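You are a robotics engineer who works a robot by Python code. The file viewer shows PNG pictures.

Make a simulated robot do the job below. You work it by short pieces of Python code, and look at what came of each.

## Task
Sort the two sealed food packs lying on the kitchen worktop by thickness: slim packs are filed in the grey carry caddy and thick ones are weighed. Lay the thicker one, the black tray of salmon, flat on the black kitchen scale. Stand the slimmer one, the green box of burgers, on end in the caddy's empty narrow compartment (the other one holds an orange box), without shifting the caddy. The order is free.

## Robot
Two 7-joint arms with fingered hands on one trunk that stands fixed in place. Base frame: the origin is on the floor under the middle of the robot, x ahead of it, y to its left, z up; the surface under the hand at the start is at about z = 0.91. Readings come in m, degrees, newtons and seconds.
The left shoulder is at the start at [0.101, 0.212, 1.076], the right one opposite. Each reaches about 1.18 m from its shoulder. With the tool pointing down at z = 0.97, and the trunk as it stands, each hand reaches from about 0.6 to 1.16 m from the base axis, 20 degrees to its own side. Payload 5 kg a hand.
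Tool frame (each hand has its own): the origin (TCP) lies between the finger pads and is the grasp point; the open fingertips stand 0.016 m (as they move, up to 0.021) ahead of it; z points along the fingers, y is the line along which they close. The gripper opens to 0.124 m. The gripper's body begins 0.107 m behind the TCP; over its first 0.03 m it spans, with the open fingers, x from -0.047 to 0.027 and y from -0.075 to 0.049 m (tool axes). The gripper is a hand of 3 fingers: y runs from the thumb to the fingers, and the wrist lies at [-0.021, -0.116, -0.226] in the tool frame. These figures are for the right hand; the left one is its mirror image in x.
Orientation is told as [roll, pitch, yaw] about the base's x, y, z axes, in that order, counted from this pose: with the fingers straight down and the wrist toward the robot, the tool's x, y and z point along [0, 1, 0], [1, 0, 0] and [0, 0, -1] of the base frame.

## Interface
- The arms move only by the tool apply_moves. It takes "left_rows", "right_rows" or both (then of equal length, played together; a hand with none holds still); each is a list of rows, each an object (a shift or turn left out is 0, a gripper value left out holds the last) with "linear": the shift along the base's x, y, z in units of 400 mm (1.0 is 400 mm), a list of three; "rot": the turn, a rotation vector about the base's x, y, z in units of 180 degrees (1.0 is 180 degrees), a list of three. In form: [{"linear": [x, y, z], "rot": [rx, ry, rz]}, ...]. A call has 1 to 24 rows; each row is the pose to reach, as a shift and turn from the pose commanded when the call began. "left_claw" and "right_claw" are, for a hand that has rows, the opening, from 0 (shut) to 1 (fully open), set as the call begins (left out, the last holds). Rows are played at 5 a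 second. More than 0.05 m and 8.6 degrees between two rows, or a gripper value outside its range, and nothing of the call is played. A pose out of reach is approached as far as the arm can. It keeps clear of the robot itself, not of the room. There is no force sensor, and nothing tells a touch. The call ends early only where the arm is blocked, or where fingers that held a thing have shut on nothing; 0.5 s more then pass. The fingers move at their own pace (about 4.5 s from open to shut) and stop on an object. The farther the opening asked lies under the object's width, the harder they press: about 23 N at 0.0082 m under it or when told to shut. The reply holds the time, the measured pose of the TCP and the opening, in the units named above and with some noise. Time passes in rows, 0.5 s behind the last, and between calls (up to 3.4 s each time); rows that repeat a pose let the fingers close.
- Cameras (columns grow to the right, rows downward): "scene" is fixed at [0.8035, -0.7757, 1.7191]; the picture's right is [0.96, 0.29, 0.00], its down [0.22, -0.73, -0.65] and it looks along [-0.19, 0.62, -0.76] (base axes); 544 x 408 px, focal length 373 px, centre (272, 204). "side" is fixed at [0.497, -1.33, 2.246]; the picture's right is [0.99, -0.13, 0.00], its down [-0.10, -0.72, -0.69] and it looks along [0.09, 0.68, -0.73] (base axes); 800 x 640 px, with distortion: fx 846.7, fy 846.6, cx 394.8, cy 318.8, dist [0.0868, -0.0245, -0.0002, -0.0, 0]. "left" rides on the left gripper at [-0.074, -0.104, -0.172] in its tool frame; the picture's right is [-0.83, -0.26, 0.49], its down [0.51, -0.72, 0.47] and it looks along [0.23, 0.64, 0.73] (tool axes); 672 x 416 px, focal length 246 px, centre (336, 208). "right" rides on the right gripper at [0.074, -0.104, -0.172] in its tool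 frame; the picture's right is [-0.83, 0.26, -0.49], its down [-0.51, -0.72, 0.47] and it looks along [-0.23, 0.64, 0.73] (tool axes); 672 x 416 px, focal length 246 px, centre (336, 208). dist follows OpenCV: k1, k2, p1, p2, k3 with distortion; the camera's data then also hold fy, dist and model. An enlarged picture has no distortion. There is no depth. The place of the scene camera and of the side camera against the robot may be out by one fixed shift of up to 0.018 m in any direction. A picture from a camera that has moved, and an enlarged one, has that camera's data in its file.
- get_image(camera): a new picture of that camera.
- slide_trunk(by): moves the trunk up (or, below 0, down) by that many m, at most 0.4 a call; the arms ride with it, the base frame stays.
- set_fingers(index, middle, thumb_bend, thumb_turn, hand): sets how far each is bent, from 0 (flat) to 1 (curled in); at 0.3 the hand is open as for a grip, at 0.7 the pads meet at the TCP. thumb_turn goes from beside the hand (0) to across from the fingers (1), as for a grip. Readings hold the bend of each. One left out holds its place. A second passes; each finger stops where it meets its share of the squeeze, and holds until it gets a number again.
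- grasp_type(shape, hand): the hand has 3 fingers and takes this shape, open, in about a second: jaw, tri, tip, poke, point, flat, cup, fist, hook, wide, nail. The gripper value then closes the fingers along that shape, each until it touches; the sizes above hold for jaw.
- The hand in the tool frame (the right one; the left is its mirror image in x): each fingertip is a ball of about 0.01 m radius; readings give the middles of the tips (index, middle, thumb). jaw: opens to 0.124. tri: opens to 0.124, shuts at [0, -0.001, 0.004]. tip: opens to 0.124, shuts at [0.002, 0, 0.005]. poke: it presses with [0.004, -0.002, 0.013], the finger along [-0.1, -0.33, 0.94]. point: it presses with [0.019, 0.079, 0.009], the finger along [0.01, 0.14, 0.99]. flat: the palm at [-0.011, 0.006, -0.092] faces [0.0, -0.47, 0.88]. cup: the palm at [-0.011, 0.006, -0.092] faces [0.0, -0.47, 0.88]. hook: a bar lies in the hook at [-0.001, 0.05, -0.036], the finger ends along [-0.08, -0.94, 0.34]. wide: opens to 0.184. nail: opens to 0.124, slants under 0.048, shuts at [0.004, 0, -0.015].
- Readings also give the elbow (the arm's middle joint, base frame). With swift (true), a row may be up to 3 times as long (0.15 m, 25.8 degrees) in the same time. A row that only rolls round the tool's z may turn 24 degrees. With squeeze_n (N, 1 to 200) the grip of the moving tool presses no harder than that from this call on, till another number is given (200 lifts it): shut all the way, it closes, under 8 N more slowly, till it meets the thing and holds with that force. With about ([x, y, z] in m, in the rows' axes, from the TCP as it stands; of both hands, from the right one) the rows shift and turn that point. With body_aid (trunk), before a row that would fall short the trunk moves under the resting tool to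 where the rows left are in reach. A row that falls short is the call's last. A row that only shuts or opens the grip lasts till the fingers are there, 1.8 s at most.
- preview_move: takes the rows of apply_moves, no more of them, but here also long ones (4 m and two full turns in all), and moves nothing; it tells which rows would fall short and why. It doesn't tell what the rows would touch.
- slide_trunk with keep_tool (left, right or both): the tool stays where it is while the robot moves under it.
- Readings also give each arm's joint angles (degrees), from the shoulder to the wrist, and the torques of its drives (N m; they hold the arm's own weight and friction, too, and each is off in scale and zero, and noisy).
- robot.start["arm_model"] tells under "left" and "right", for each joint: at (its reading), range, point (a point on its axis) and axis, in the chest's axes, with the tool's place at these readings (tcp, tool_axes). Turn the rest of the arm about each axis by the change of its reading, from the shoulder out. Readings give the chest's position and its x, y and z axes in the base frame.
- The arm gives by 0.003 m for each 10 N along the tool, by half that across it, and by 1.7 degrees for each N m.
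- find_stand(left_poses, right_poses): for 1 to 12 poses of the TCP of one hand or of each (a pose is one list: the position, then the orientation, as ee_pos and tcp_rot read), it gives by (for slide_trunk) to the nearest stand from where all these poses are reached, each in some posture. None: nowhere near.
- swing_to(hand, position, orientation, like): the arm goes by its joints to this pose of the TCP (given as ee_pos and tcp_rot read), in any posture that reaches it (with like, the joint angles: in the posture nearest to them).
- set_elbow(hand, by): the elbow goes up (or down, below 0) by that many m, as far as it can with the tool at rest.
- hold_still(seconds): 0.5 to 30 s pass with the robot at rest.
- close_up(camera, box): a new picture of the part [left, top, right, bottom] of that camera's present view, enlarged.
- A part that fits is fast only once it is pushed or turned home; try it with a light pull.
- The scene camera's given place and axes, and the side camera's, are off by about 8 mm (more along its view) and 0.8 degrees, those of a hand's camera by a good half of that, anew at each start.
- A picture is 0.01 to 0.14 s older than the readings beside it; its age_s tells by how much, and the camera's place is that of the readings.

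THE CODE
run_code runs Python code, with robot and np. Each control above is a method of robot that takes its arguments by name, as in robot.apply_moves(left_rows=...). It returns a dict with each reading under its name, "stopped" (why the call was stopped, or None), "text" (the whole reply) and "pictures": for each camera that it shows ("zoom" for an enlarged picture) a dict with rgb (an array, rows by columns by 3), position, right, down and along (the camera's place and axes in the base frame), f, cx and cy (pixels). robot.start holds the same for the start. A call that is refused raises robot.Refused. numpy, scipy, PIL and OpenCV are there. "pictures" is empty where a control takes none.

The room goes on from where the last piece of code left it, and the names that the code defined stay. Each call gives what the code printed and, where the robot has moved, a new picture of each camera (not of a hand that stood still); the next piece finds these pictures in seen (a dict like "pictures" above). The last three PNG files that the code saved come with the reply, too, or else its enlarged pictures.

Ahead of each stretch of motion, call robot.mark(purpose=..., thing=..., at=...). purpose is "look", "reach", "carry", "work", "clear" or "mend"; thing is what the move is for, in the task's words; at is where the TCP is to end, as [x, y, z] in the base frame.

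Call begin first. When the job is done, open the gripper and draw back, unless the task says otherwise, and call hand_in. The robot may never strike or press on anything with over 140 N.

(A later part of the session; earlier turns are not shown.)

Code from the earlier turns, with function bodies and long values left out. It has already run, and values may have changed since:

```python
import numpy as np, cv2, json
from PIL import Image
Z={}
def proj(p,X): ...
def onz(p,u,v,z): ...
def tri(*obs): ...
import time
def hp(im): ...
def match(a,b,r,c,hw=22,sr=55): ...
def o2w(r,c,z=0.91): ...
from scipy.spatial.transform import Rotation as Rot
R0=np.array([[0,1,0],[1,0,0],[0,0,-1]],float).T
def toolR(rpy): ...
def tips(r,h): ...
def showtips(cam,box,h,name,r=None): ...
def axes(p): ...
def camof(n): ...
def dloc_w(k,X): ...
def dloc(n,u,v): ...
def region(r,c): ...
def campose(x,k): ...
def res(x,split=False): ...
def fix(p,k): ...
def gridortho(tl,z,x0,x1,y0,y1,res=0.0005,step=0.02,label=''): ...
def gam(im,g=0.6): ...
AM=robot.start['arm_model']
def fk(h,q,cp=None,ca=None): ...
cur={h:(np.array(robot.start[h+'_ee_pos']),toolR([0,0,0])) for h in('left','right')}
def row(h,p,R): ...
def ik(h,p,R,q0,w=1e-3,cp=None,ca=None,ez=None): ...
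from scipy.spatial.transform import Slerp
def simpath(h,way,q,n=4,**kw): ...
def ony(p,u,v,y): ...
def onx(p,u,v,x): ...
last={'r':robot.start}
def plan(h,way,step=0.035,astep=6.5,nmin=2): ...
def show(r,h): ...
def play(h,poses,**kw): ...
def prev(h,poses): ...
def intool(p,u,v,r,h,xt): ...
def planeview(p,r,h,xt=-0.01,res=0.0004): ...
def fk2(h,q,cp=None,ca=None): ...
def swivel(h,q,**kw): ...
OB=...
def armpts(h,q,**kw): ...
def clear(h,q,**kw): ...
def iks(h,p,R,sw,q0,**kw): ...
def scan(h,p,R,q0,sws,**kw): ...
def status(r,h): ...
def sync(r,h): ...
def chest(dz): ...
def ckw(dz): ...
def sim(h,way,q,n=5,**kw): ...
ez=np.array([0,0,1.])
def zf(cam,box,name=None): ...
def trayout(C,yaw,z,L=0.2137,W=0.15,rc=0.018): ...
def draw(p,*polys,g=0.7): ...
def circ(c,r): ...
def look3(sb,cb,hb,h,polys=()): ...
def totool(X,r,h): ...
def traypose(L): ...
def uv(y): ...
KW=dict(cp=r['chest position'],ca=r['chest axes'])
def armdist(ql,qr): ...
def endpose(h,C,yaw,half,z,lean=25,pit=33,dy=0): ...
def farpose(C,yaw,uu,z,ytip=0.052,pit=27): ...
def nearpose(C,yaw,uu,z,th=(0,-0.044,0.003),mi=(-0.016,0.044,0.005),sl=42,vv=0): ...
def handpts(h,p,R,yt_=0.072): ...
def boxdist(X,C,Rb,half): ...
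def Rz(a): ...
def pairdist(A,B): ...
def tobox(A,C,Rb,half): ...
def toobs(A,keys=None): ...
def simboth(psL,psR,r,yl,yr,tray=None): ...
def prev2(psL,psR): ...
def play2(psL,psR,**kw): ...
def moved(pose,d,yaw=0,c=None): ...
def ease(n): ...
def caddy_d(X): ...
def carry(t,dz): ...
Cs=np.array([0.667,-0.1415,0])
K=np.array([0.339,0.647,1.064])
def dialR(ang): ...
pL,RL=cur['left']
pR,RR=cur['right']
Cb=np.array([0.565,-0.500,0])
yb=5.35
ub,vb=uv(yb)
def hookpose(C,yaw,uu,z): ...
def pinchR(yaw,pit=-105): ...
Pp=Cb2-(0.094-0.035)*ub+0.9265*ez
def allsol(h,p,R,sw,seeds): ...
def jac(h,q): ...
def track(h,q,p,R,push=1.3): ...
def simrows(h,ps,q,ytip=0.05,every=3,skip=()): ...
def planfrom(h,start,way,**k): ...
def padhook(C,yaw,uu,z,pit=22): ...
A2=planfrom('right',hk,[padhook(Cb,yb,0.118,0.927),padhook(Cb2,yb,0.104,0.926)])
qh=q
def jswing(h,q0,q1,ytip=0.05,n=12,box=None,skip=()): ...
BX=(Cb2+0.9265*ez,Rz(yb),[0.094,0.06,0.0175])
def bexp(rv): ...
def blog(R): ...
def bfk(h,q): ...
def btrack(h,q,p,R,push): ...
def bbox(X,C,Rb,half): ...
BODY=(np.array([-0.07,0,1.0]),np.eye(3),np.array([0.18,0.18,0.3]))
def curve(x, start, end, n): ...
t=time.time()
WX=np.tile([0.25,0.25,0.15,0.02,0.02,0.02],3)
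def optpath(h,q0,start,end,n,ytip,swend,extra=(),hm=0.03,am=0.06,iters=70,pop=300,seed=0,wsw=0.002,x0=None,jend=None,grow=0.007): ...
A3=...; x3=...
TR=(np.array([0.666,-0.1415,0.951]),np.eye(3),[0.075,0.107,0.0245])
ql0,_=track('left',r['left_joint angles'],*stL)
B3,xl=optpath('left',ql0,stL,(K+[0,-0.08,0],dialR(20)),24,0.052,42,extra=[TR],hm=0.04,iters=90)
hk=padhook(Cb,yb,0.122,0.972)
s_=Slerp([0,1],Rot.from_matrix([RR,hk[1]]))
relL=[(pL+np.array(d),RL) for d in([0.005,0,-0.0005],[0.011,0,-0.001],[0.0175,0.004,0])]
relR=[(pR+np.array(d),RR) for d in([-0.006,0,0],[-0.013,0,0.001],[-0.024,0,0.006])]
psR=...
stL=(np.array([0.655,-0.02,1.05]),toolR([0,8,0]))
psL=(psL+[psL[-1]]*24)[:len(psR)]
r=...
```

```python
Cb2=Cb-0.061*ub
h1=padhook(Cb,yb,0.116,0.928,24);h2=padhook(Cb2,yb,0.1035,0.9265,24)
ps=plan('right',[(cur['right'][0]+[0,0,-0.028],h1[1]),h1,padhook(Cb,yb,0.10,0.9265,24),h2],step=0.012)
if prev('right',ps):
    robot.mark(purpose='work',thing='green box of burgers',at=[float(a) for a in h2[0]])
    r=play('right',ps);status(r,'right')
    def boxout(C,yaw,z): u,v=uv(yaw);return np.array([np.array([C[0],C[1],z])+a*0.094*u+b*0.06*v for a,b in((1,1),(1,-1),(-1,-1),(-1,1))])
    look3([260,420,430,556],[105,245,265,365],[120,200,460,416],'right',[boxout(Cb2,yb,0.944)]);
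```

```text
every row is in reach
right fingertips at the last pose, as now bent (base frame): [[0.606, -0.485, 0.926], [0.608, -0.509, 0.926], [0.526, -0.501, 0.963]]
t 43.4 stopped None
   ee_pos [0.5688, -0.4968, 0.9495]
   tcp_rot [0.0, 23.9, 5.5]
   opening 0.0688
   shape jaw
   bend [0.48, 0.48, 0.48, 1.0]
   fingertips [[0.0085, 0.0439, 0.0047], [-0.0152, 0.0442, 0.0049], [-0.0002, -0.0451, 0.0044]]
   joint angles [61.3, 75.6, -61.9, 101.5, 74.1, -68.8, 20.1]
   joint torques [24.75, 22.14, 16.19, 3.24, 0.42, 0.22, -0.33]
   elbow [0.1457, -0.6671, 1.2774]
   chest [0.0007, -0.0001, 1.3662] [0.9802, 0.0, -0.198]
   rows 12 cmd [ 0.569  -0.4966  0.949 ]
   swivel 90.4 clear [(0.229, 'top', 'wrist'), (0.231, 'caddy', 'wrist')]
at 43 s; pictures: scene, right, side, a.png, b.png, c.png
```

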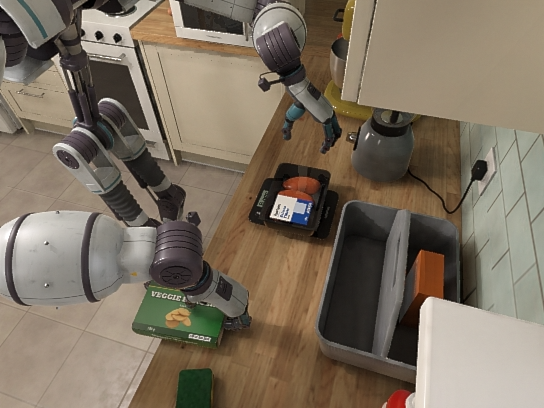

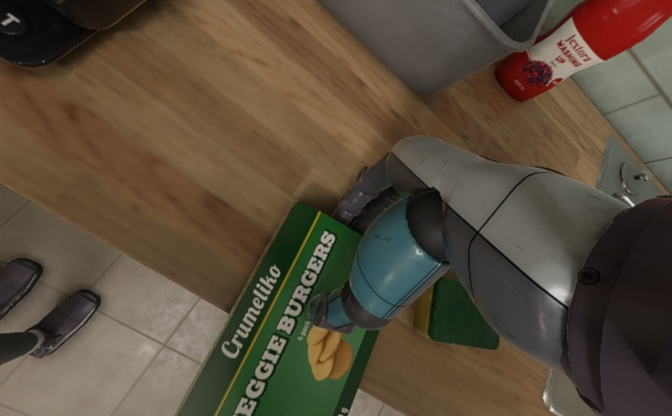

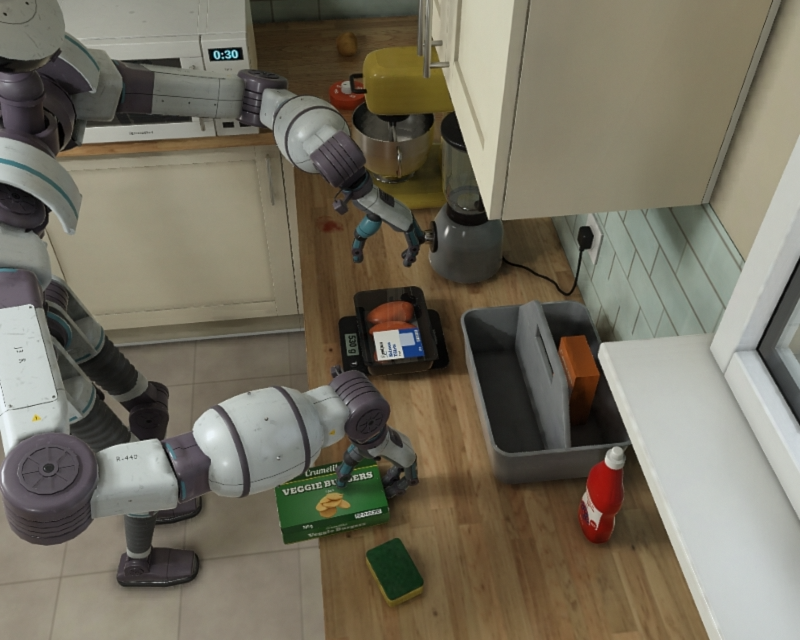

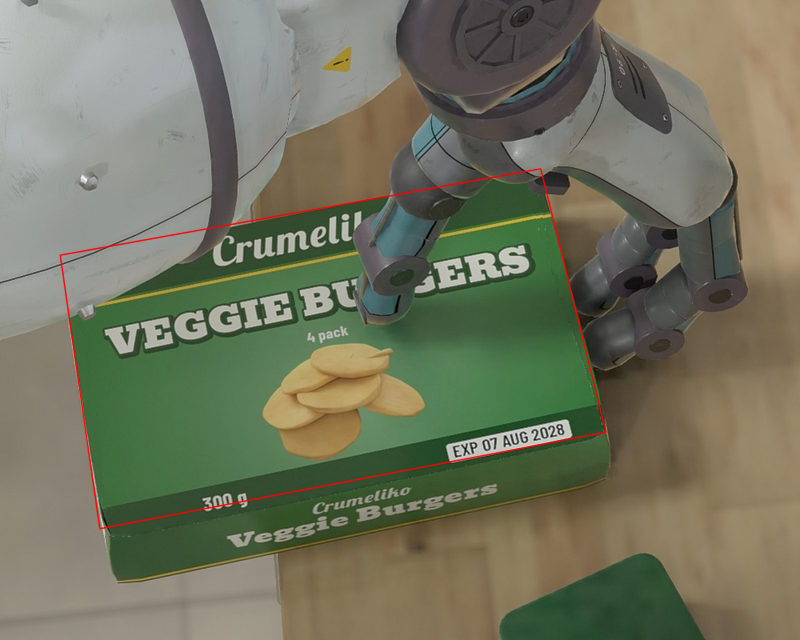

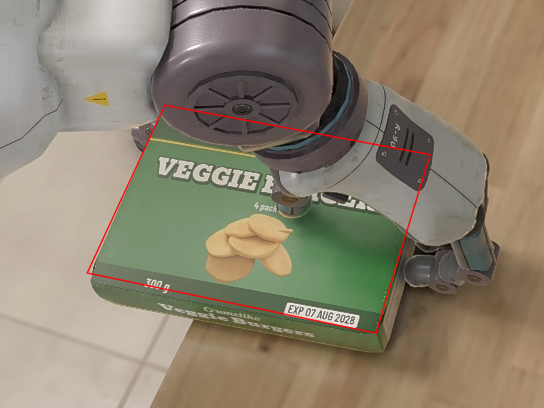

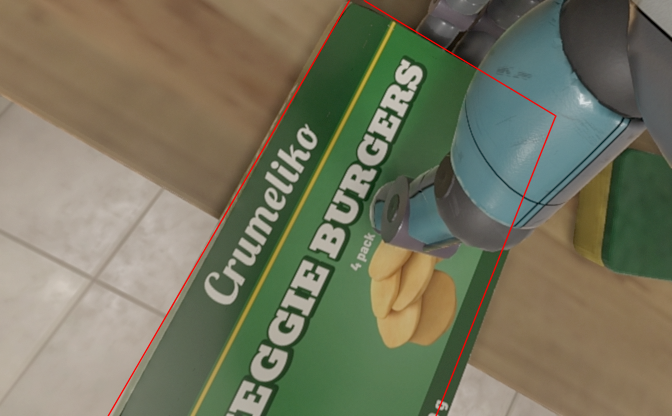

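```python
def boxpose(p,guess,yaw,z=0.9442):
    # match the box's top print against the start view
    def tex(pp,C,yw,zz):
        u,v=uv(yw);a,b=np.meshgrid(np.arange(-0.085,0.085,0.0007),np.arange(-0.052,-0.005,0.0007),indexing='ij')
        U=proj(pp,np.array([C[0],C[1],zz])+a[...,None]*u+b[...,None]*v).astype(np.float32)
        g=cv2.GaussianBlur(pp['rgb'][...,0].astype(np.float32),(0,0),2.5);t=cv2.remap(g,U[...,0]-.5,U[...,1]-.5,cv2.INTER_CUBIC);return (t-t.mean())/t.std()
    ref=tex(Z['s_box'],Cb,5.35,0.9442)
    from scipy.optimize import minimize
    s=minimize(lambda x:-(tex(p,np.array(guess[:2])+x[:2]*0.001,yaw+x[2],z)*ref).mean(),[0,0,0],method='Nelder-Mead',options=dict(initial_simplex=[[0,0,0],[2,0,0],[0,-2,0],[0,0,1]]))
    return np.array([guess[0]+s.x[0]*.001,guess[1]+s.x[1]*.001,0]),yaw+s.x[2],-s.fun
Cb3,yb3,sc=boxpose(Z['a'],Cb2+[0,-0.002,0],6.3);print(Cb3,yb3,sc,boxpose(Z['b'],Cb2+[0,-0.002,0],6.3))
print('edge',onz(Z['c'],219,217,0.909),onz(Z['c'],470,362,0.909),onz(Z['a'],281,600,0.909),onz(Z['b'],170,362,0.909))
ub3,vb3=uv(yb3)
Pp=Cb3-(0.094-0.034)*ub3+0.9265*ez+0.002*vb3;print(Pp)
BX=(Cb3+0.9265*ez,Rz(yb3),[0.094,0.06,0.0175])
pR,RR=cur['right']
lift=[(pR+0.008*ub3+0.006*ez,RR),(pR+0.014*ub3+[0,0.006,0.022],RR)]
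q0=r['right_joint angles']
for p_ in lift: q0,_=track('right',q0,*p_)
pre=(Pp-0.062*ub3,pinchR(yb3))
A3,x3=optpath('right',q0,lift[-1],pre,22,0.045,60,extra=[BX],hm=0.032,jend=np.array([-15,25,15,85,15,78,20]),iters=90,x0=x3)
q=simrows('right',A3,q0,0.045,2)
print([tobox(handpts('right',*p,0.045),*BX)[0] for p in lift+A3])
prev('right',lift+A3)
```

```text
[ 0.5049 -0.5073  0.    ] 6.750754685234598 0.9961661100387573 (array([ 0.5047, -0.5074,  0.    ]), np.float64(6.853924561134337), np.float64(0.9236432909965515))
edge [ 0.4797 -0.4487  0.909 ] [ 0.4795 -0.598   0.909 ] [ 0.4789 -0.591   0.909 ] [ 0.4781 -0.6001  0.909 ]
[ 0.4451 -0.5124  0.9265]
cost 10.4
1 [ 0.607 -0.449  0.973] [ 62  74 -60 105  70 -64  29] e 0.0 sw 88 el [ 0.15 -0.66  1.27] (0.031, 'mtip', 'top')
3 [ 0.63  -0.398  0.979] [ 57  76 -59 110  63 -46  36] e 0.0 sw 90 el [ 0.14 -0.67  1.27] (0.043, 'mtip', 'top')
5 [ 0.628 -0.368  0.984] [ 51  80 -60 113  59 -25  39] e 0.0 sw 95 el [ 0.11 -0.68  1.28] (0.051, 'ttip', 'top')
7 [ 0.604 -0.353  0.988] [ 34  83 -50 115  41  -3  52] e 0.0 sw 101 el [ 0.08 -0.68  1.29] (0.045, 'ttip', 'top')
9 [ 0.563 -0.353  0.989] [-12  76  -6 115  32  10  49] e 0.0 sw 97 el [ 0.01 -0.67  1.24] (0.039, 'ttip', 'top')
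11 [ 0.511 -0.363  0.988] [-28  67   8 116  29  22  42] e 0.0 sw 94 el [-0.07 -0.65  1.19] (0.032, 'ttip', 'top')
13 [ 0.455 -0.382  0.983] [-36  55  13 116  25  34  36] e 0.0 sw 92 el [-0.15 -0.61  1.15] (0.032, 'ttip', 'top')
15 [ 0.404 -0.41   0.973] [-38  44  15 113  23  45  30] e 0.0 sw 89 el [-0.21 -0.55  1.12] (0.06, 'ttip', 'top')
17 [ 0.371 -0.446  0.959] [-35  35  15 107  22  58  24] e 0.0 sw 84 el [-0.24 -0.49  1.07] (0.09, 'ttip', 'top')
19 [ 0.368 -0.492  0.939] [-26  28  15  95  21  72  21] e 0.0 sw 74 el [-0.21 -0.45  1.01] (0.09, 'ttip', 'top')
21 [ 0.383 -0.52   0.926] [-19  27  14  86  20  81  21] e 0.0 sw 67 el [-0.16 -0.44  0.98] (0.069, 'ttip', 'top')
[0.007, 0.014, 0.024, 0.027, 0.027, 0.037, 0.048, 0.058, 0.065, 0.069, 0.069, 0.067, 0.056, 0.045, 0.046, 0.039, 0.039, 0.038, 0.033, 0.028, 0.026, 0.023, 0.019, 0.018]
every row is in reach
right fingertips at the last pose, as now bent (base frame): [[0.375, -0.513, 0.97], [0.378, -0.536, 0.97], [0.398, -0.518, 0.883]]
at 43 s; pictures: scene, side
```

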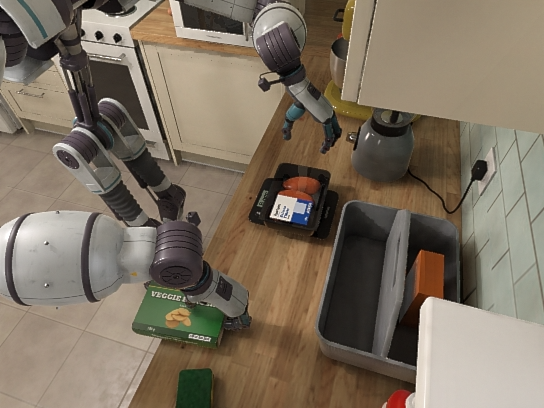

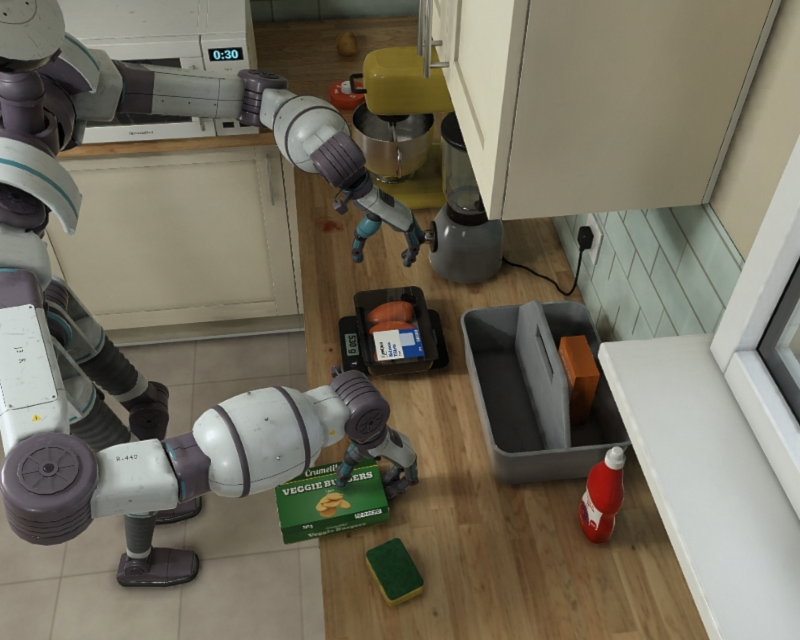

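```python
ims=[gridortho([Z['side0']],0.0,-0.8,0.6,-1.1,0.8,res=0.004,step=0.2,label='side0'),gridortho([fix(seen['side'],'side')],0.0,-0.8,0.6,-1.1,0.8,res=0.004,step=0.2,label='side'),gridortho([fix(seen['scene'],'scene')],0.0,-0.8,0.6,-1.1,0.8,res=0.004,step=0.2,label='scene')]
Image.fromarray(np.hstack(ims)).save('a.png')
```

```text
at 43 s; pictures: a.png
```

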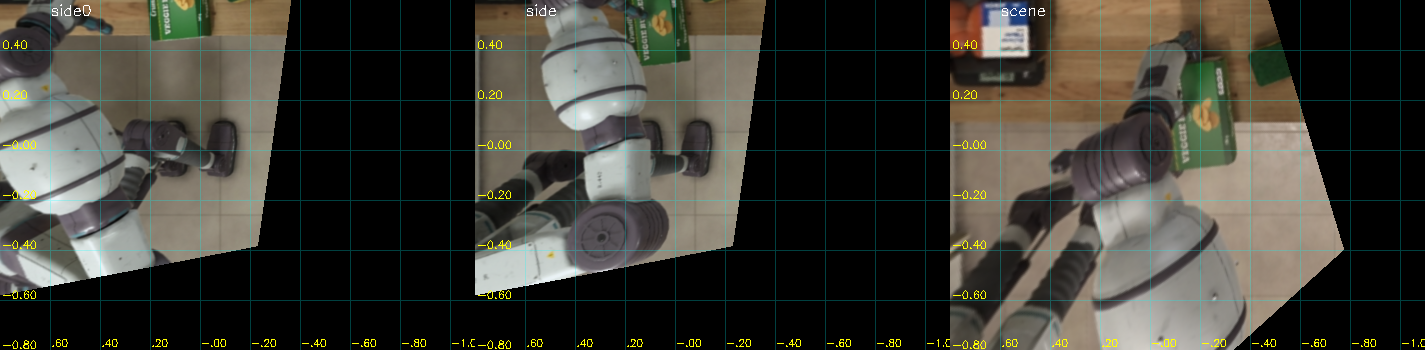

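```python
robot.mark(purpose='reach',thing='green box of burgers',at=[float(a) for a in Pp])
r=play('right',lift+A3);status(r,'right')
look3([200,430,420,606],[70,245,250,380],[140,100,540,380],'right',[boxout(Cb3,yb3,0.944),boxout(Cb3,yb3,0.909)]);
print(boxpose(Z['a'],Cb3,yb3))
```

```text
t 49.8 stopped None
   ee_pos [0.3818, -0.5202, 0.9269]
   tcp_rot [179.8, -75.1, -173.0]
   opening 0.0688
   shape jaw
   bend [0.48, 0.49, 0.48, 1.0]
   fingertips [[0.0085, 0.0439, 0.0047], [-0.0158, 0.0435, 0.0042], [-0.0002, -0.0451, 0.0044]]
   joint angles [-17.7, 22.8, 18.6, 85.9, 14.7, 79.6, 25.3]
   joint torques [-1.11, 20.87, 7.03, 12.98, 0.91, 0.85, -0.17]
   elbow [-0.1596, -0.4059, 0.963]
   chest [0.0006, 0.0002, 1.3659] [0.9812, 0.0, -0.1932]
   rows 24 cmd [ 0.3835 -0.5197  0.9265]
   swivel 60.8 clear [(0.214, 'top', 'wrist'), (0.444, 'scale', 'wrist')]
(array([ 0.5049, -0.5073,  0.    ]), np.float64(6.633585079893428), np.float64(0.9974409937858582))
at 50 s; pictures: scene, right, side, a.png, b.png, c.png
```

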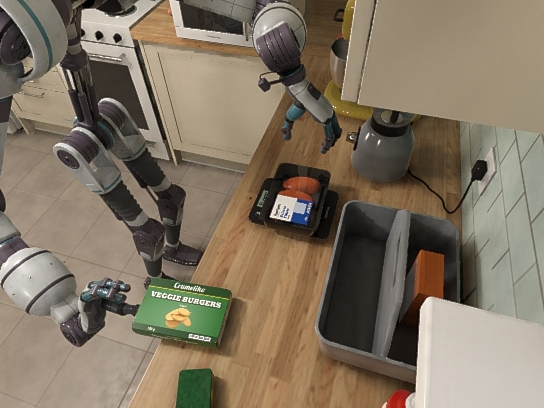

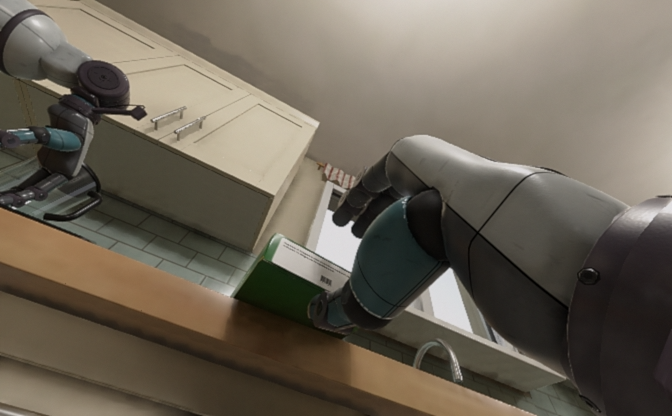

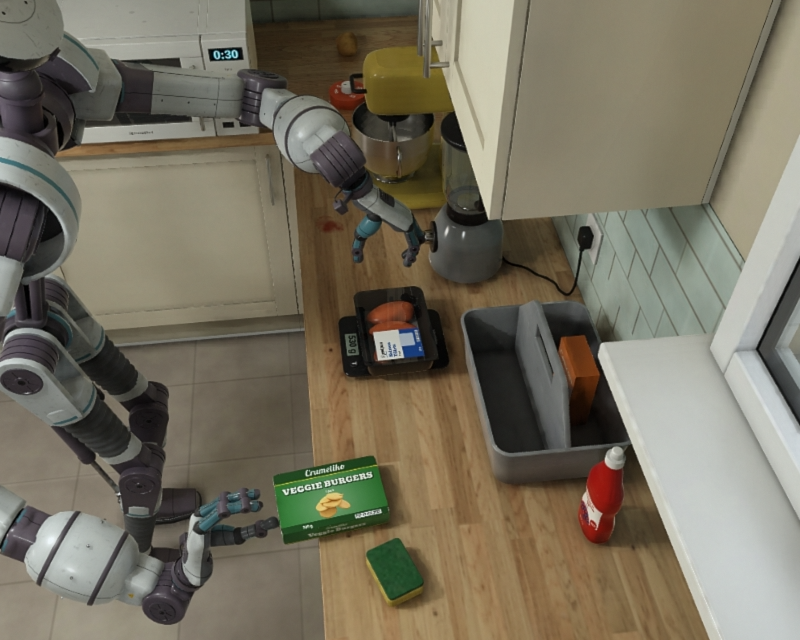

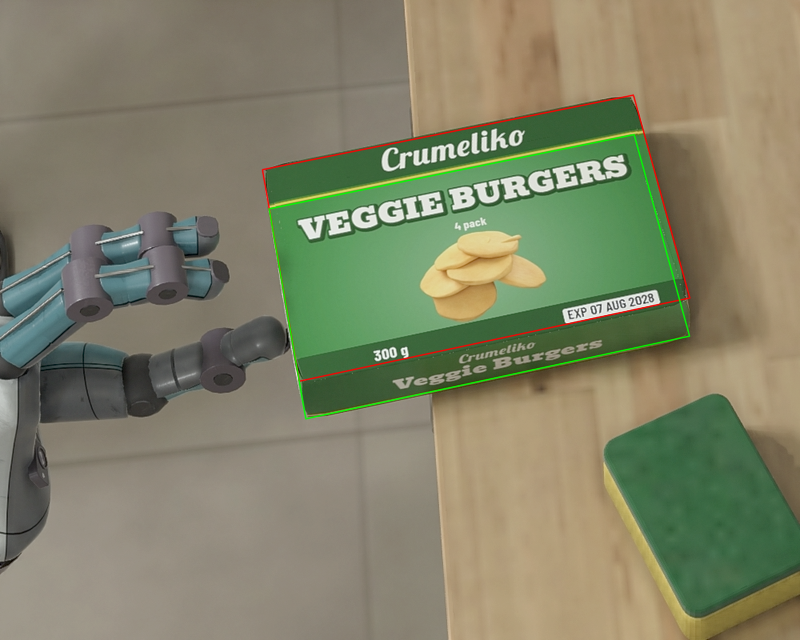

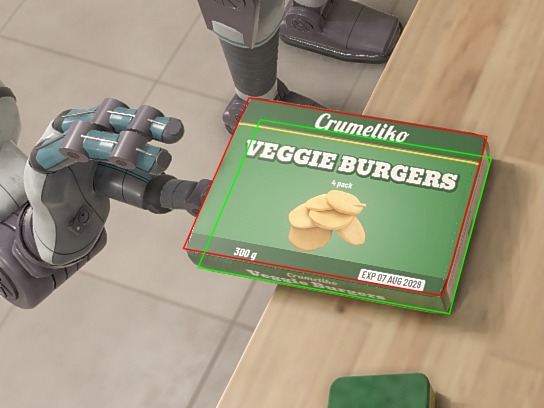

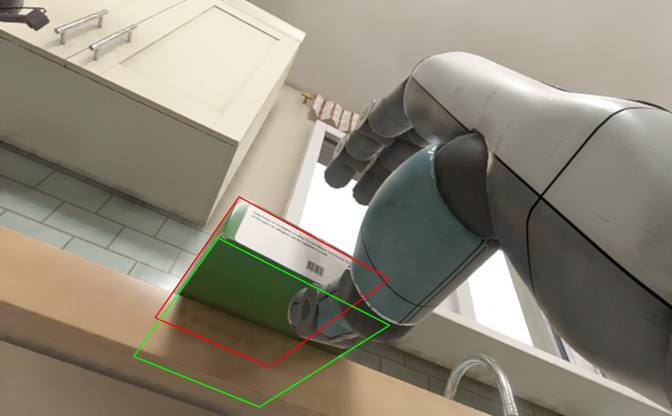

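```python
tgt=(Pp+[0.0012,0.0003,0.0002],cur['right'][1])
r=play('right',plan('right',[tgt],step=0.02),right_claw=0.46)
if r['stopped'] is None:
    r=play('right',[cur['right']]*3,right_claw=0.0)
look3([220,430,420,590],[80,250,250,378],[140,100,540,380],'right',[boxout(Cb3,yb3,0.944),boxout(Cb3,yb3,0.909)]);
```

```text
t 51.3 stopped None
   ee_pos [0.4463, -0.5129, 0.9258]
   tcp_rot [179.8, -75.1, -172.9]
   opening 0.0566
   shape jaw
   bend [0.52, 0.52, 0.51, 1.0]
   fingertips [[0.008, 0.0378, 0.0053], [-0.0152, 0.038, 0.0047], [0.0003, -0.039, 0.0022]]
   joint angles [-10.9, 23.4, 15.9, 82.9, 13.6, 76.6, 24.3]
   joint torques [2.49, 21.39, 6.93, 13.17, 0.82, 1.0, -0.15]
   elbow [-0.1119, -0.4105, 0.9447]
   chest [0.0006, 0.0002, 1.3659] [0.9812, 0.0, -0.1932]
   rows 5 cmd [ 0.4463 -0.5121  0.9267]
t 53.3 stopped None
   ee_pos [0.4458, -0.513, 0.9256]
   tcp_rot [179.7, -75.1, -172.9]
   opening 0.0305
   shape jaw
   bend [0.6, 0.6, 0.6, 1.0]
   fingertips [[0.0097, 0.0255, 0.0051], [-0.0147, 0.0251, 0.0049], [0.0, -0.026, 0.0031]]
   joint angles [-11.0, 23.4, 16.0, 82.9, 13.6, 76.5, 24.4]
   joint torques [2.5, 20.51, 6.43, 13.23, 0.72, 0.79, -0.2]
   elbow [-0.1113, -0.4099, 0.9463]
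   chest [0.0006, 0.0002, 1.3659] [0.9812, 0.0, -0.1932]
   rows 3 cmd [ 0.4463 -0.5121  0.9267]
at 53 s; pictures: scene, right, side, a.png, b.png, c.png
```

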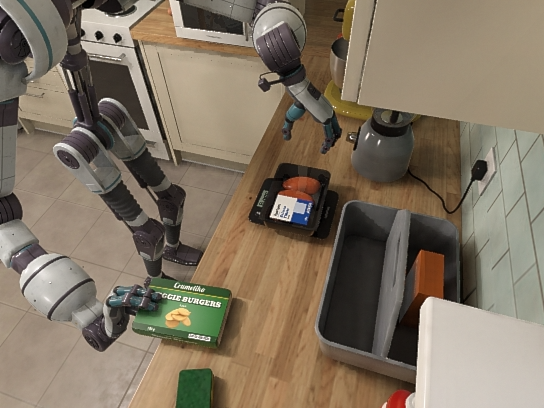

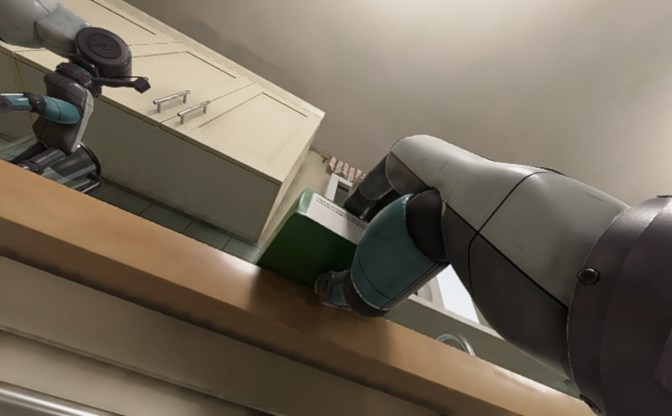

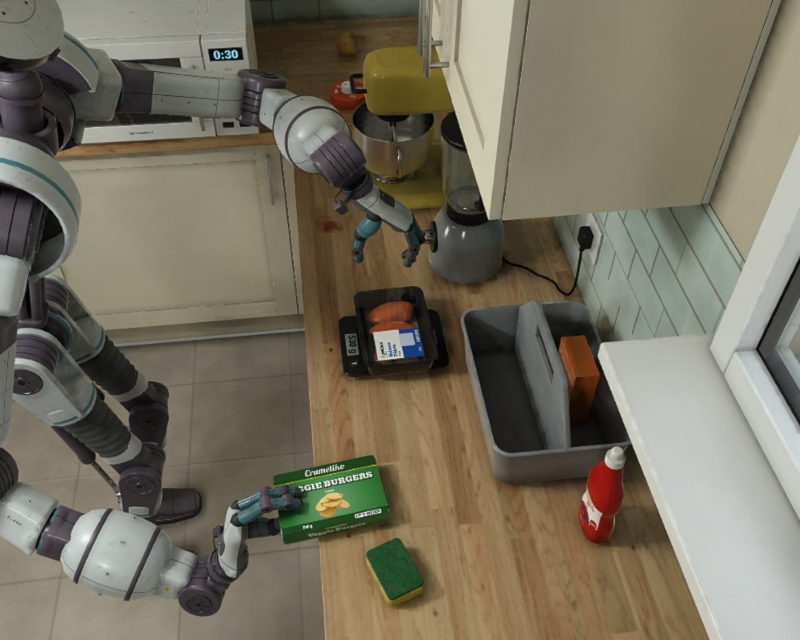

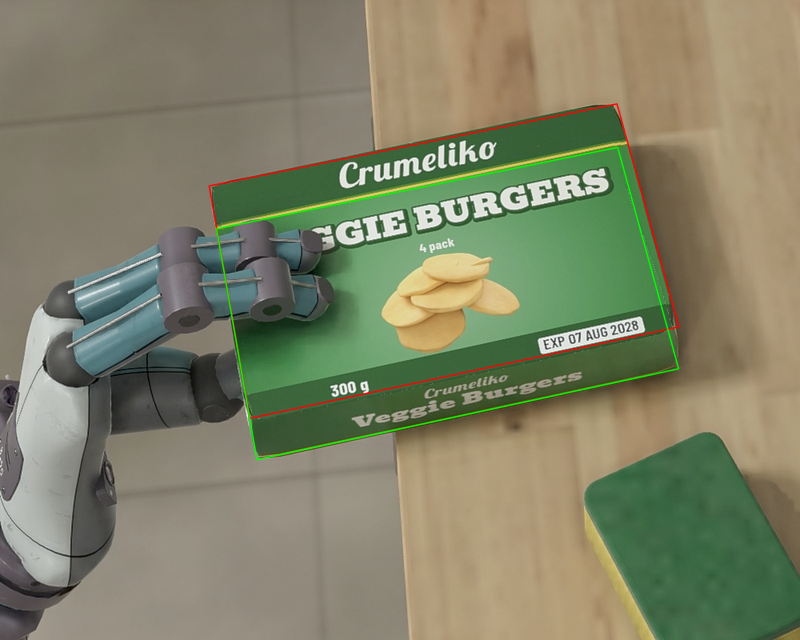

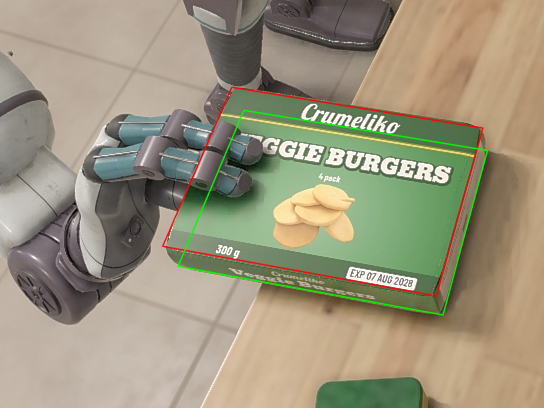

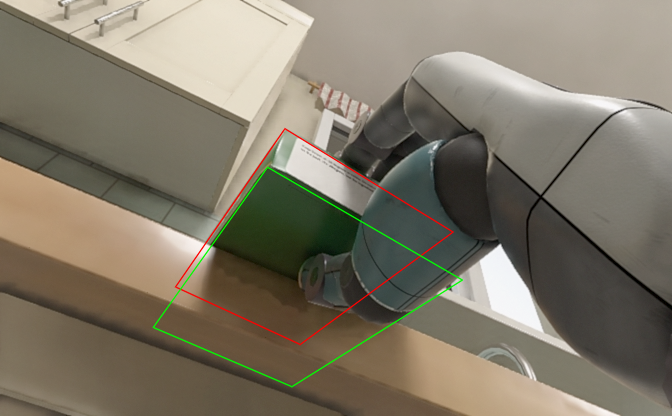

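```python
r=last['r'];print('mPIP',intool(Z['a'],184,316,r,'right',-0.031),'mDIP',intool(Z['a'],272,310,r,'right',-0.027),'mMCP',intool(Z['a'],70,358,r,'right',-0.024))
Rt_=toolR(r['right_tcp_rot']);bc=Rt_.T@(Cb3+0.9262*ez-np.array(r['right_ee_pos']));bR=Rt_.T@Rz(6.7);print(bc,bR)
HB=np.array([0.094,0.06,0.017])
CORN=np.array([[a,b,c] for a in(-1,-0.5,0,0.5,1) for b in(-1,0,1) for c in(-1,1)])*HB
def boxw(p,R): return p+(bc+CORN@bR.T)@R.T
RUP=np.array([[0,0,1.],[0,1,0],[-1,0,0]])  # box axes when it stands: long axis down, print toward the divider
def toolfor(Cw,Rw=RUP): R=Rw@bR.T;return np.array(Cw)-R@bc,R
hov=toolfor([0.845,-0.37,1.022+0.025+0.094]);print(hov[0],Rot.from_matrix(hov[1]@R0.T).as_euler('xyz',degrees=True))
pR,RR=cur['right'];s_=Slerp([0,1],Rot.from_matrix([RR,hov[1]]))
C1=plan('right',[(pR+[0,0,0.02],RR),(pR+[0.003,0.003,0.085],s_(0.06).as_matrix())],step=0.022)
C2=planfrom('right',C1[-1],[([0.53,-0.475,1.14],s_(0.42).as_matrix()),([0.74,-0.40,1.21],s_(0.93).as_matrix()),hov],step=0.032,astep=6)
OB['div']=([0.917,-0.52,0.9],[0.928,-0.16,1.118])
q=simrows('right',C1+C2,r['right_joint angles'],0.026,2)
print([toobs([(X,0,'box') for X in boxw(*p)])[::2] for p in C1+C2]);print(len(C1),len(C2))
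prev('right',(C1+C2)[::-1][::2][::-1])
```

```text
mPIP [-0.031   0.0718 -0.0372] mDIP [-0.027   0.047  -0.0058] mMCP [-0.024   0.0604 -0.0923]
[-0.0014 -0.0147  0.0575] [[-0.0019  1.      0.0013]
 [-0.2571 -0.0018  0.9664]
 [ 0.9664  0.0015  0.2571]]
[ 0.8444 -0.3688  1.2003] [  0.1139 -14.8996  -0.1064]
1 [ 0.446 -0.512  0.95 ] [-12  24  17  87  14  74  24] e 0.0 sw 53 el [-0.12 -0.41  0.95] (0.011, 'ttip', 'top')
3 [ 0.448 -0.511  0.99 ] [-16  25  19  95  15  66  24] e 0.0 sw 54 el [-0.15 -0.42  0.96] (0.032, 'ttip', 'top')
5 [ 0.449 -0.509  1.012] [-18  25  21 100  16  60  24] e 0.0 sw 56 el [-0.16 -0.43  0.97] (0.064, 'ttip', 'top')
7 [ 0.461 -0.503  1.043] [-21  27  23 108  17  48  23] e 0.0 sw 57 el [-0.18 -0.44  0.99] (0.078, 'ttip', 'top')
9 [ 0.488 -0.492  1.094] [-24  31  27 119  20  27  23] e 0.0 sw 58 el [-0.19 -0.47  1.01] (0.124, 'ttip', 'top')
11 [ 0.521 -0.479  1.133] [-23  36  30 127  23   5  25] e 0.0 sw 57 el [-0.17 -0.5   1.03] (0.169, 'ttip', 'top')
13 [ 0.561 -0.463  1.159] [-16  43  29 131  26 -17  28] e 0.0 sw 56 el [-0.11 -0.55  1.05] (0.202, 'ttip', 'top')
15 [ 0.612 -0.444  1.183] [ -4  55  22 130  30 -39  34] e 0.0 sw 59 el [-0.02 -0.61  1.1 ] (0.223, 'mtip', 'caddy')
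17 [ 0.668 -0.424  1.201] [ 21  67   0 124  37 -52  40] e 0.0 sw 65 el [ 0.09 -0.65  1.18] (0.17, 'iMCP', 'cab')
19 [ 0.726 -0.404  1.21 ] [ 45  60 -17 115  43 -66  33] e 0.0 sw 58 el [ 0.19 -0.62  1.18] (0.121, 'mMCP', 'cab')
21 [ 0.783 -0.387  1.209] [ 56  52 -24 105  43 -73  28] e 0.0 sw 53 el [ 0.26 -0.58  1.17] (0.093, 'palm', 'cab')
23 [ 0.835 -0.371  1.202] [ 63  46 -28  96  41 -74  25] e 0.0 sw 50 el [ 0.31 -0.54  1.17] (0.054, 'wrist', 'cab')
24 [ 0.844 -0.369  1.2  ] [ 64  45 -29  94  41 -74  24] e 0.0 sw 49 el [ 0.32 -0.54  1.17] (0.046, 'wrist', 'cab')
[(0.008, 'top'), (0.024, 'top'), (0.043, 'top'), (0.058, 'top'), (0.068, 'top'), (0.072, 'top'), (0.076, 'top'), (0.086, 'top'), (0.098, 'top'), (0.108, 'top'), (0.116, 'top'), (0.121, 'top'), (0.124, 'top'), (0.114, 'caddy'), (0.104, 'caddy'), (0.093, 'caddy'), (0.081, 'caddy'), (0.07, 'caddy'), (0.057, 'caddy'), (0.045, 'caddy'), (0.037, 'caddy'), (0.034, 'caddy'), (0.03, 'caddy'), (0.027, 'caddy'), (0.025, 'caddy')]
6 19
every row is in reach
right fingertips at the last pose, as now bent (base frame): [[0.869, -0.36, 1.201], [0.869, -0.384, 1.201], [0.819, -0.369, 1.19]]
at 53 s; pictures: scene, side
```

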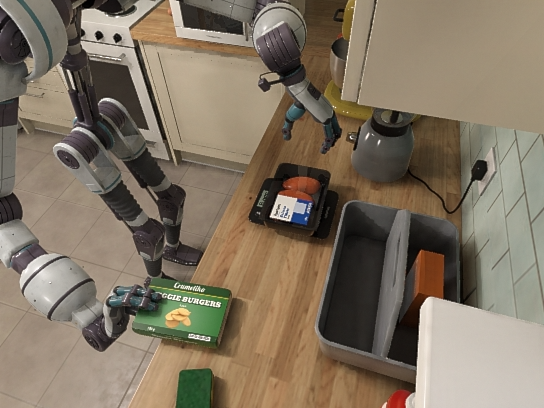

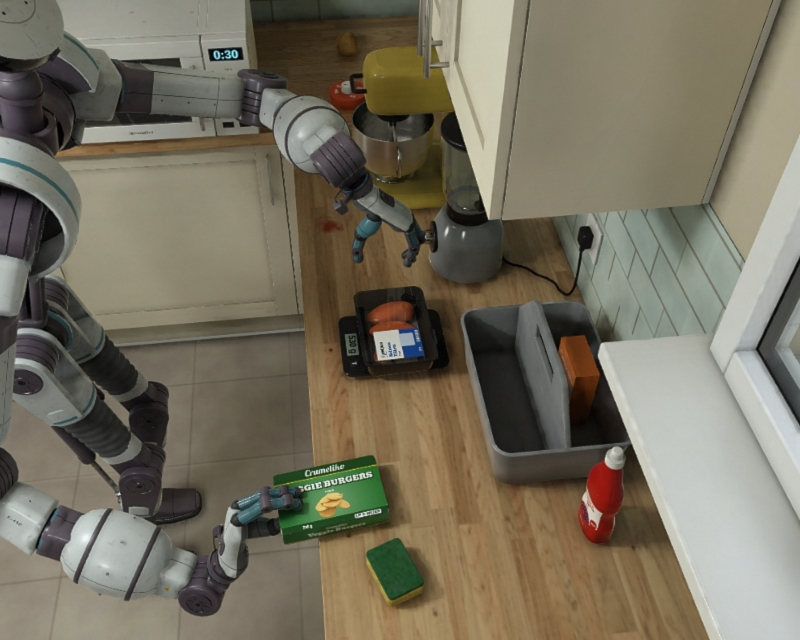

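```python
def boxpolys(r):
    p=np.array(r['right_ee_pos']);R=toolR(r['right_tcp_rot'])
    return [p+(bc+(np.array([[1,1,s],[1,-1,s],[-1,-1,s],[-1,1,s]])*HB)@bR.T)@R.T for s in(1,-1)]
robot.mark(purpose='carry',thing='green box of burgers',at=[0.842,-0.369,1.066])
r=play('right',C1)
look3([220,400,420,560],[60,225,240,360],[140,100,540,380],'right',boxpolys(r));
```

```text
t 55.1 stopped None
   ee_pos [0.4487, -0.5097, 1.0114]
   tcp_rot [177.8, -80.8, -171.5]
   opening 0.0303
   shape jaw
   bend [0.61, 0.61, 0.59, 1.0]
   fingertips [[0.0077, 0.0239, 0.0054], [-0.0161, 0.0241, 0.0051], [-0.0003, -0.0265, 0.0037]]
   joint angles [-18.5, 25.3, 20.7, 99.9, 16.1, 60.0, 23.6]
   joint torques [1.95, 21.17, 9.59, 15.72, 1.26, 1.85, -0.08]
   elbow [-0.1592, -0.4264, 0.9747]
   chest [0.0011, -0.0003, 1.3659] [0.9811, 0.0001, -0.1937]
   rows 6 cmd [ 0.4493 -0.5091  1.0117]
at 55 s; pictures: scene, right, side, a.png, b.png, c.png
```

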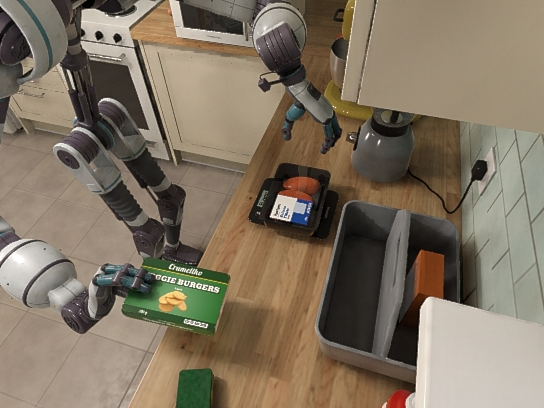

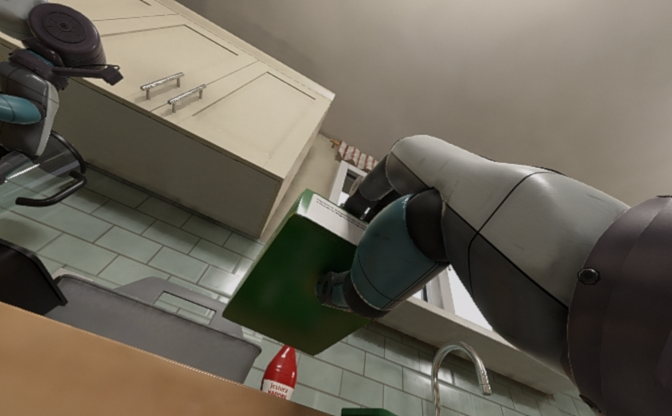

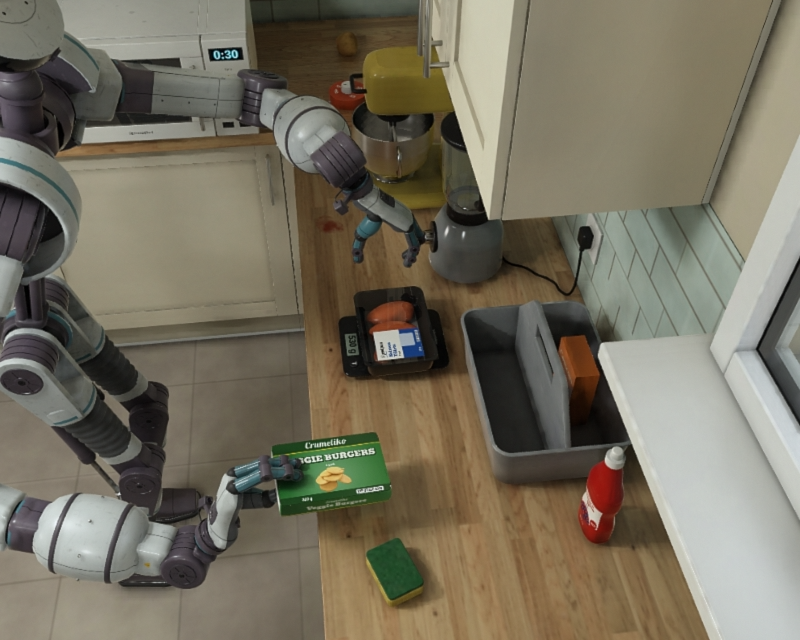

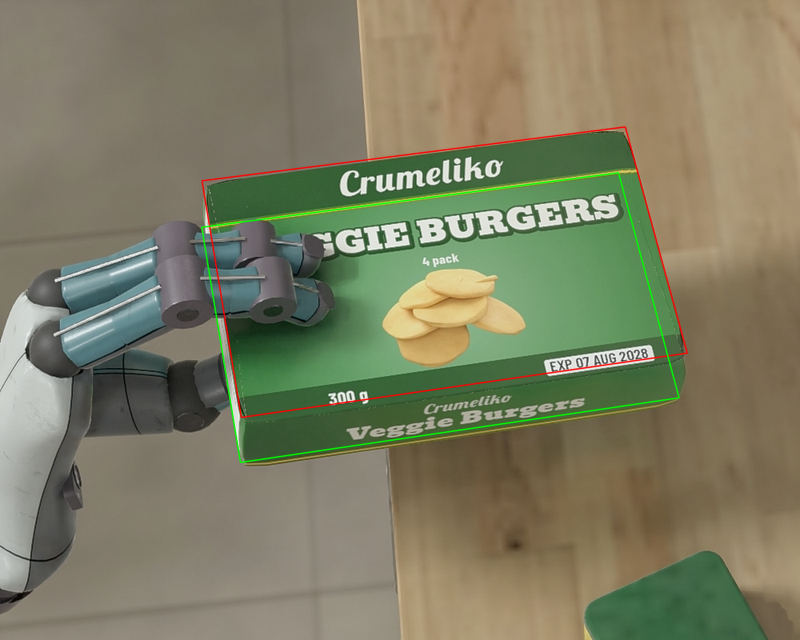

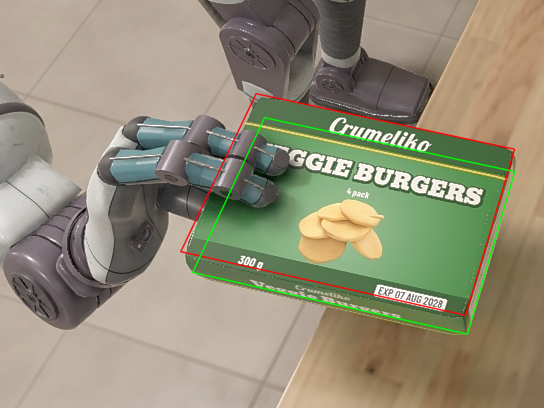

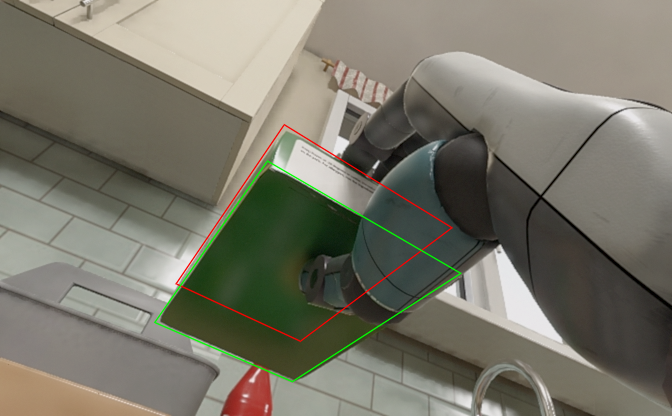

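```python
if prev('right',C2):
    r=play('right',C2);status(r,'right')
    look3([420,270,680,478],[290,130,544,380],[120,20,560,400],'right',boxpolys(r));
```

```text
every row is in reach
right fingertips at the last pose, as now bent (base frame): [[0.868, -0.361, 1.201], [0.868, -0.385, 1.201], [0.818, -0.369, 1.19]]
t 59.8 stopped None
   ee_pos [0.843, -0.3682, 1.2002]
   tcp_rot [0.2, -15.1, -0.1]
   opening 0.029
   shape jaw
   bend [0.61, 0.6, 0.6, 1.0]
   fingertips [[0.0094, 0.0243, 0.0056], [-0.0161, 0.0241, 0.0051], [0.0002, -0.0272, 0.0043]]
   joint angles [62.0, 43.5, -25.6, 94.7, 39.2, -75.1, 22.6]
   joint torques [41.64, 15.39, 14.85, 9.83, -0.45, 2.2, -0.13]
   elbow [0.3186, -0.5299, 1.1616]
   chest [0.0014, 0.0, 1.3652] [0.9807, 0.0002, -0.1954]
   rows 19 cmd [ 0.8444 -0.3688  1.2003]
   swivel 46.7 clear [(0.049, 'cab', 'wrist'), (0.205, 'top', 'elbow')]
at 60 s; pictures: scene, right, side, a.png, b.png, c.png
```

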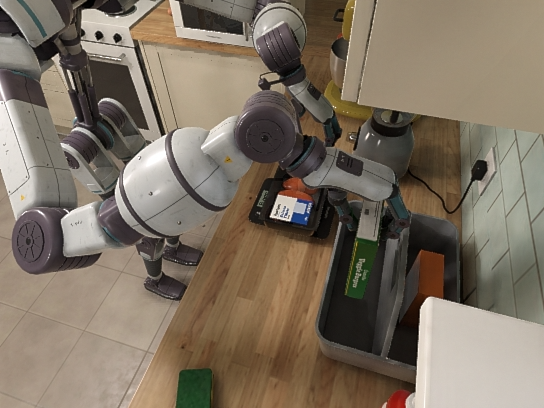

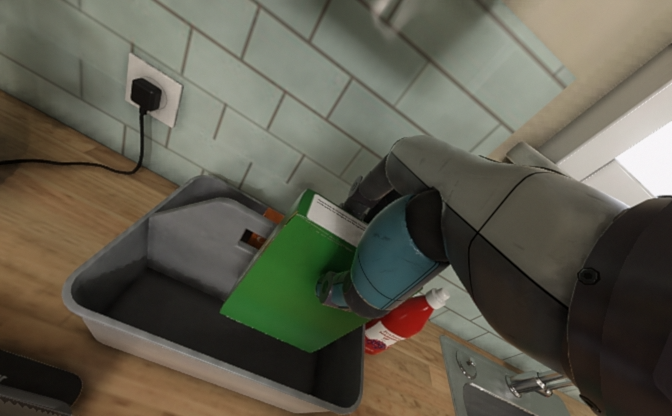

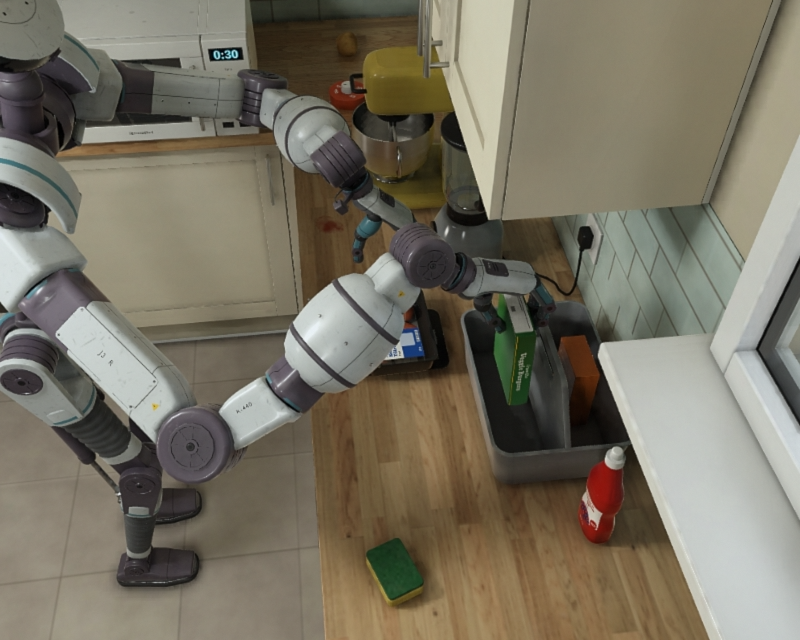

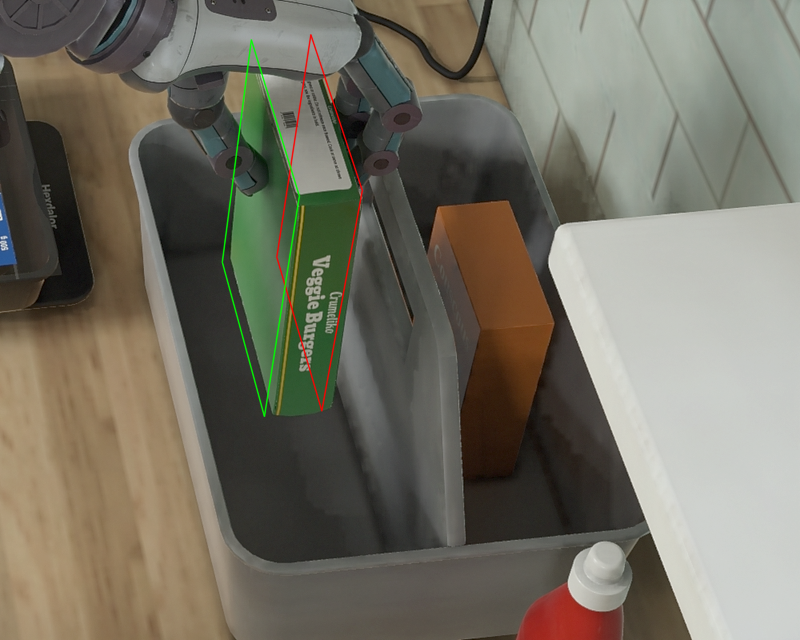

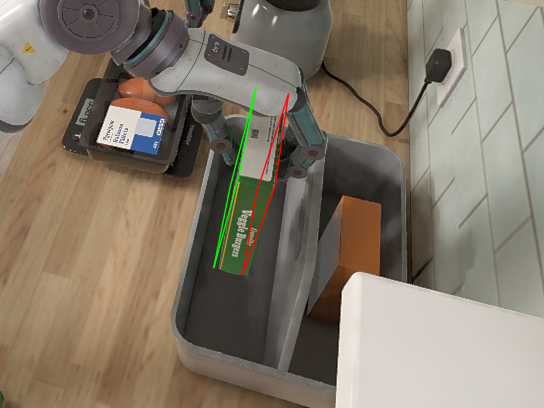

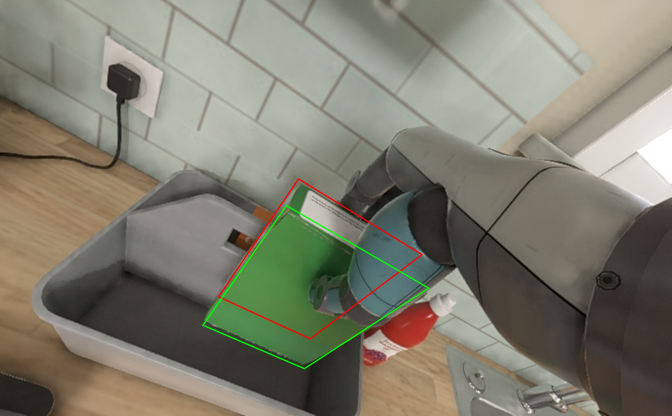

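```python
rH=r
print('mPIP',intool(Z['a'],402,118,r,'right',-0.031),'mDIP',intool(Z['a'],380,166,r,'right',-0.027),tri(('a',402,118),('b',317,168)))
bp=boxpolys(r)
def rect(x0,x1,y0,y1,z): return np.array([[x0,y0,z],[x1,y0,z],[x1,y1,z],[x0,y1,z]])
cad=[rect(0.812,0.916,-0.50,-0.18,0.913),rect(0.917,0.927,-0.43,-0.25,1.116),rect(0.791,1.053,-0.521,-0.158,1.022)]
a=zf('side',[450,295,610,423],'a');b=zf('scene',[305,195,455,308],'b');c=zf('right',[50,160,400,416],'c')
Image.fromarray(draw(a,*bp,*cad)).save('a.png');Image.fromarray(cv2.resize(draw(b,*bp,*cad),None,fx=2,fy=2,interpolation=cv2.INTER_CUBIC)).save('b.png');Image.fromarray(cv2.resize(draw(c,*bp,*cad),None,fx=2,fy=2,interpolation=cv2.INTER_CUBIC)).save('c.png')
print('orange box foot',ony(Z['s_caddy'],493,405,-0.3905),ony(Z['c_caddy'],257,273,-0.3905))
```

```text
mPIP [-0.031   0.0568 -0.0426] mDIP [-0.027   0.0409 -0.0047] (array([ 0.8888, -0.4087,  1.2571]), [0.007189960829040364, 0.007189960829040481])
orange box foot [ 1.0108 -0.3905  0.9109] [ 0.9642 -0.3905  0.9139]
at 60 s; pictures: a.png, b.png, c.png
```

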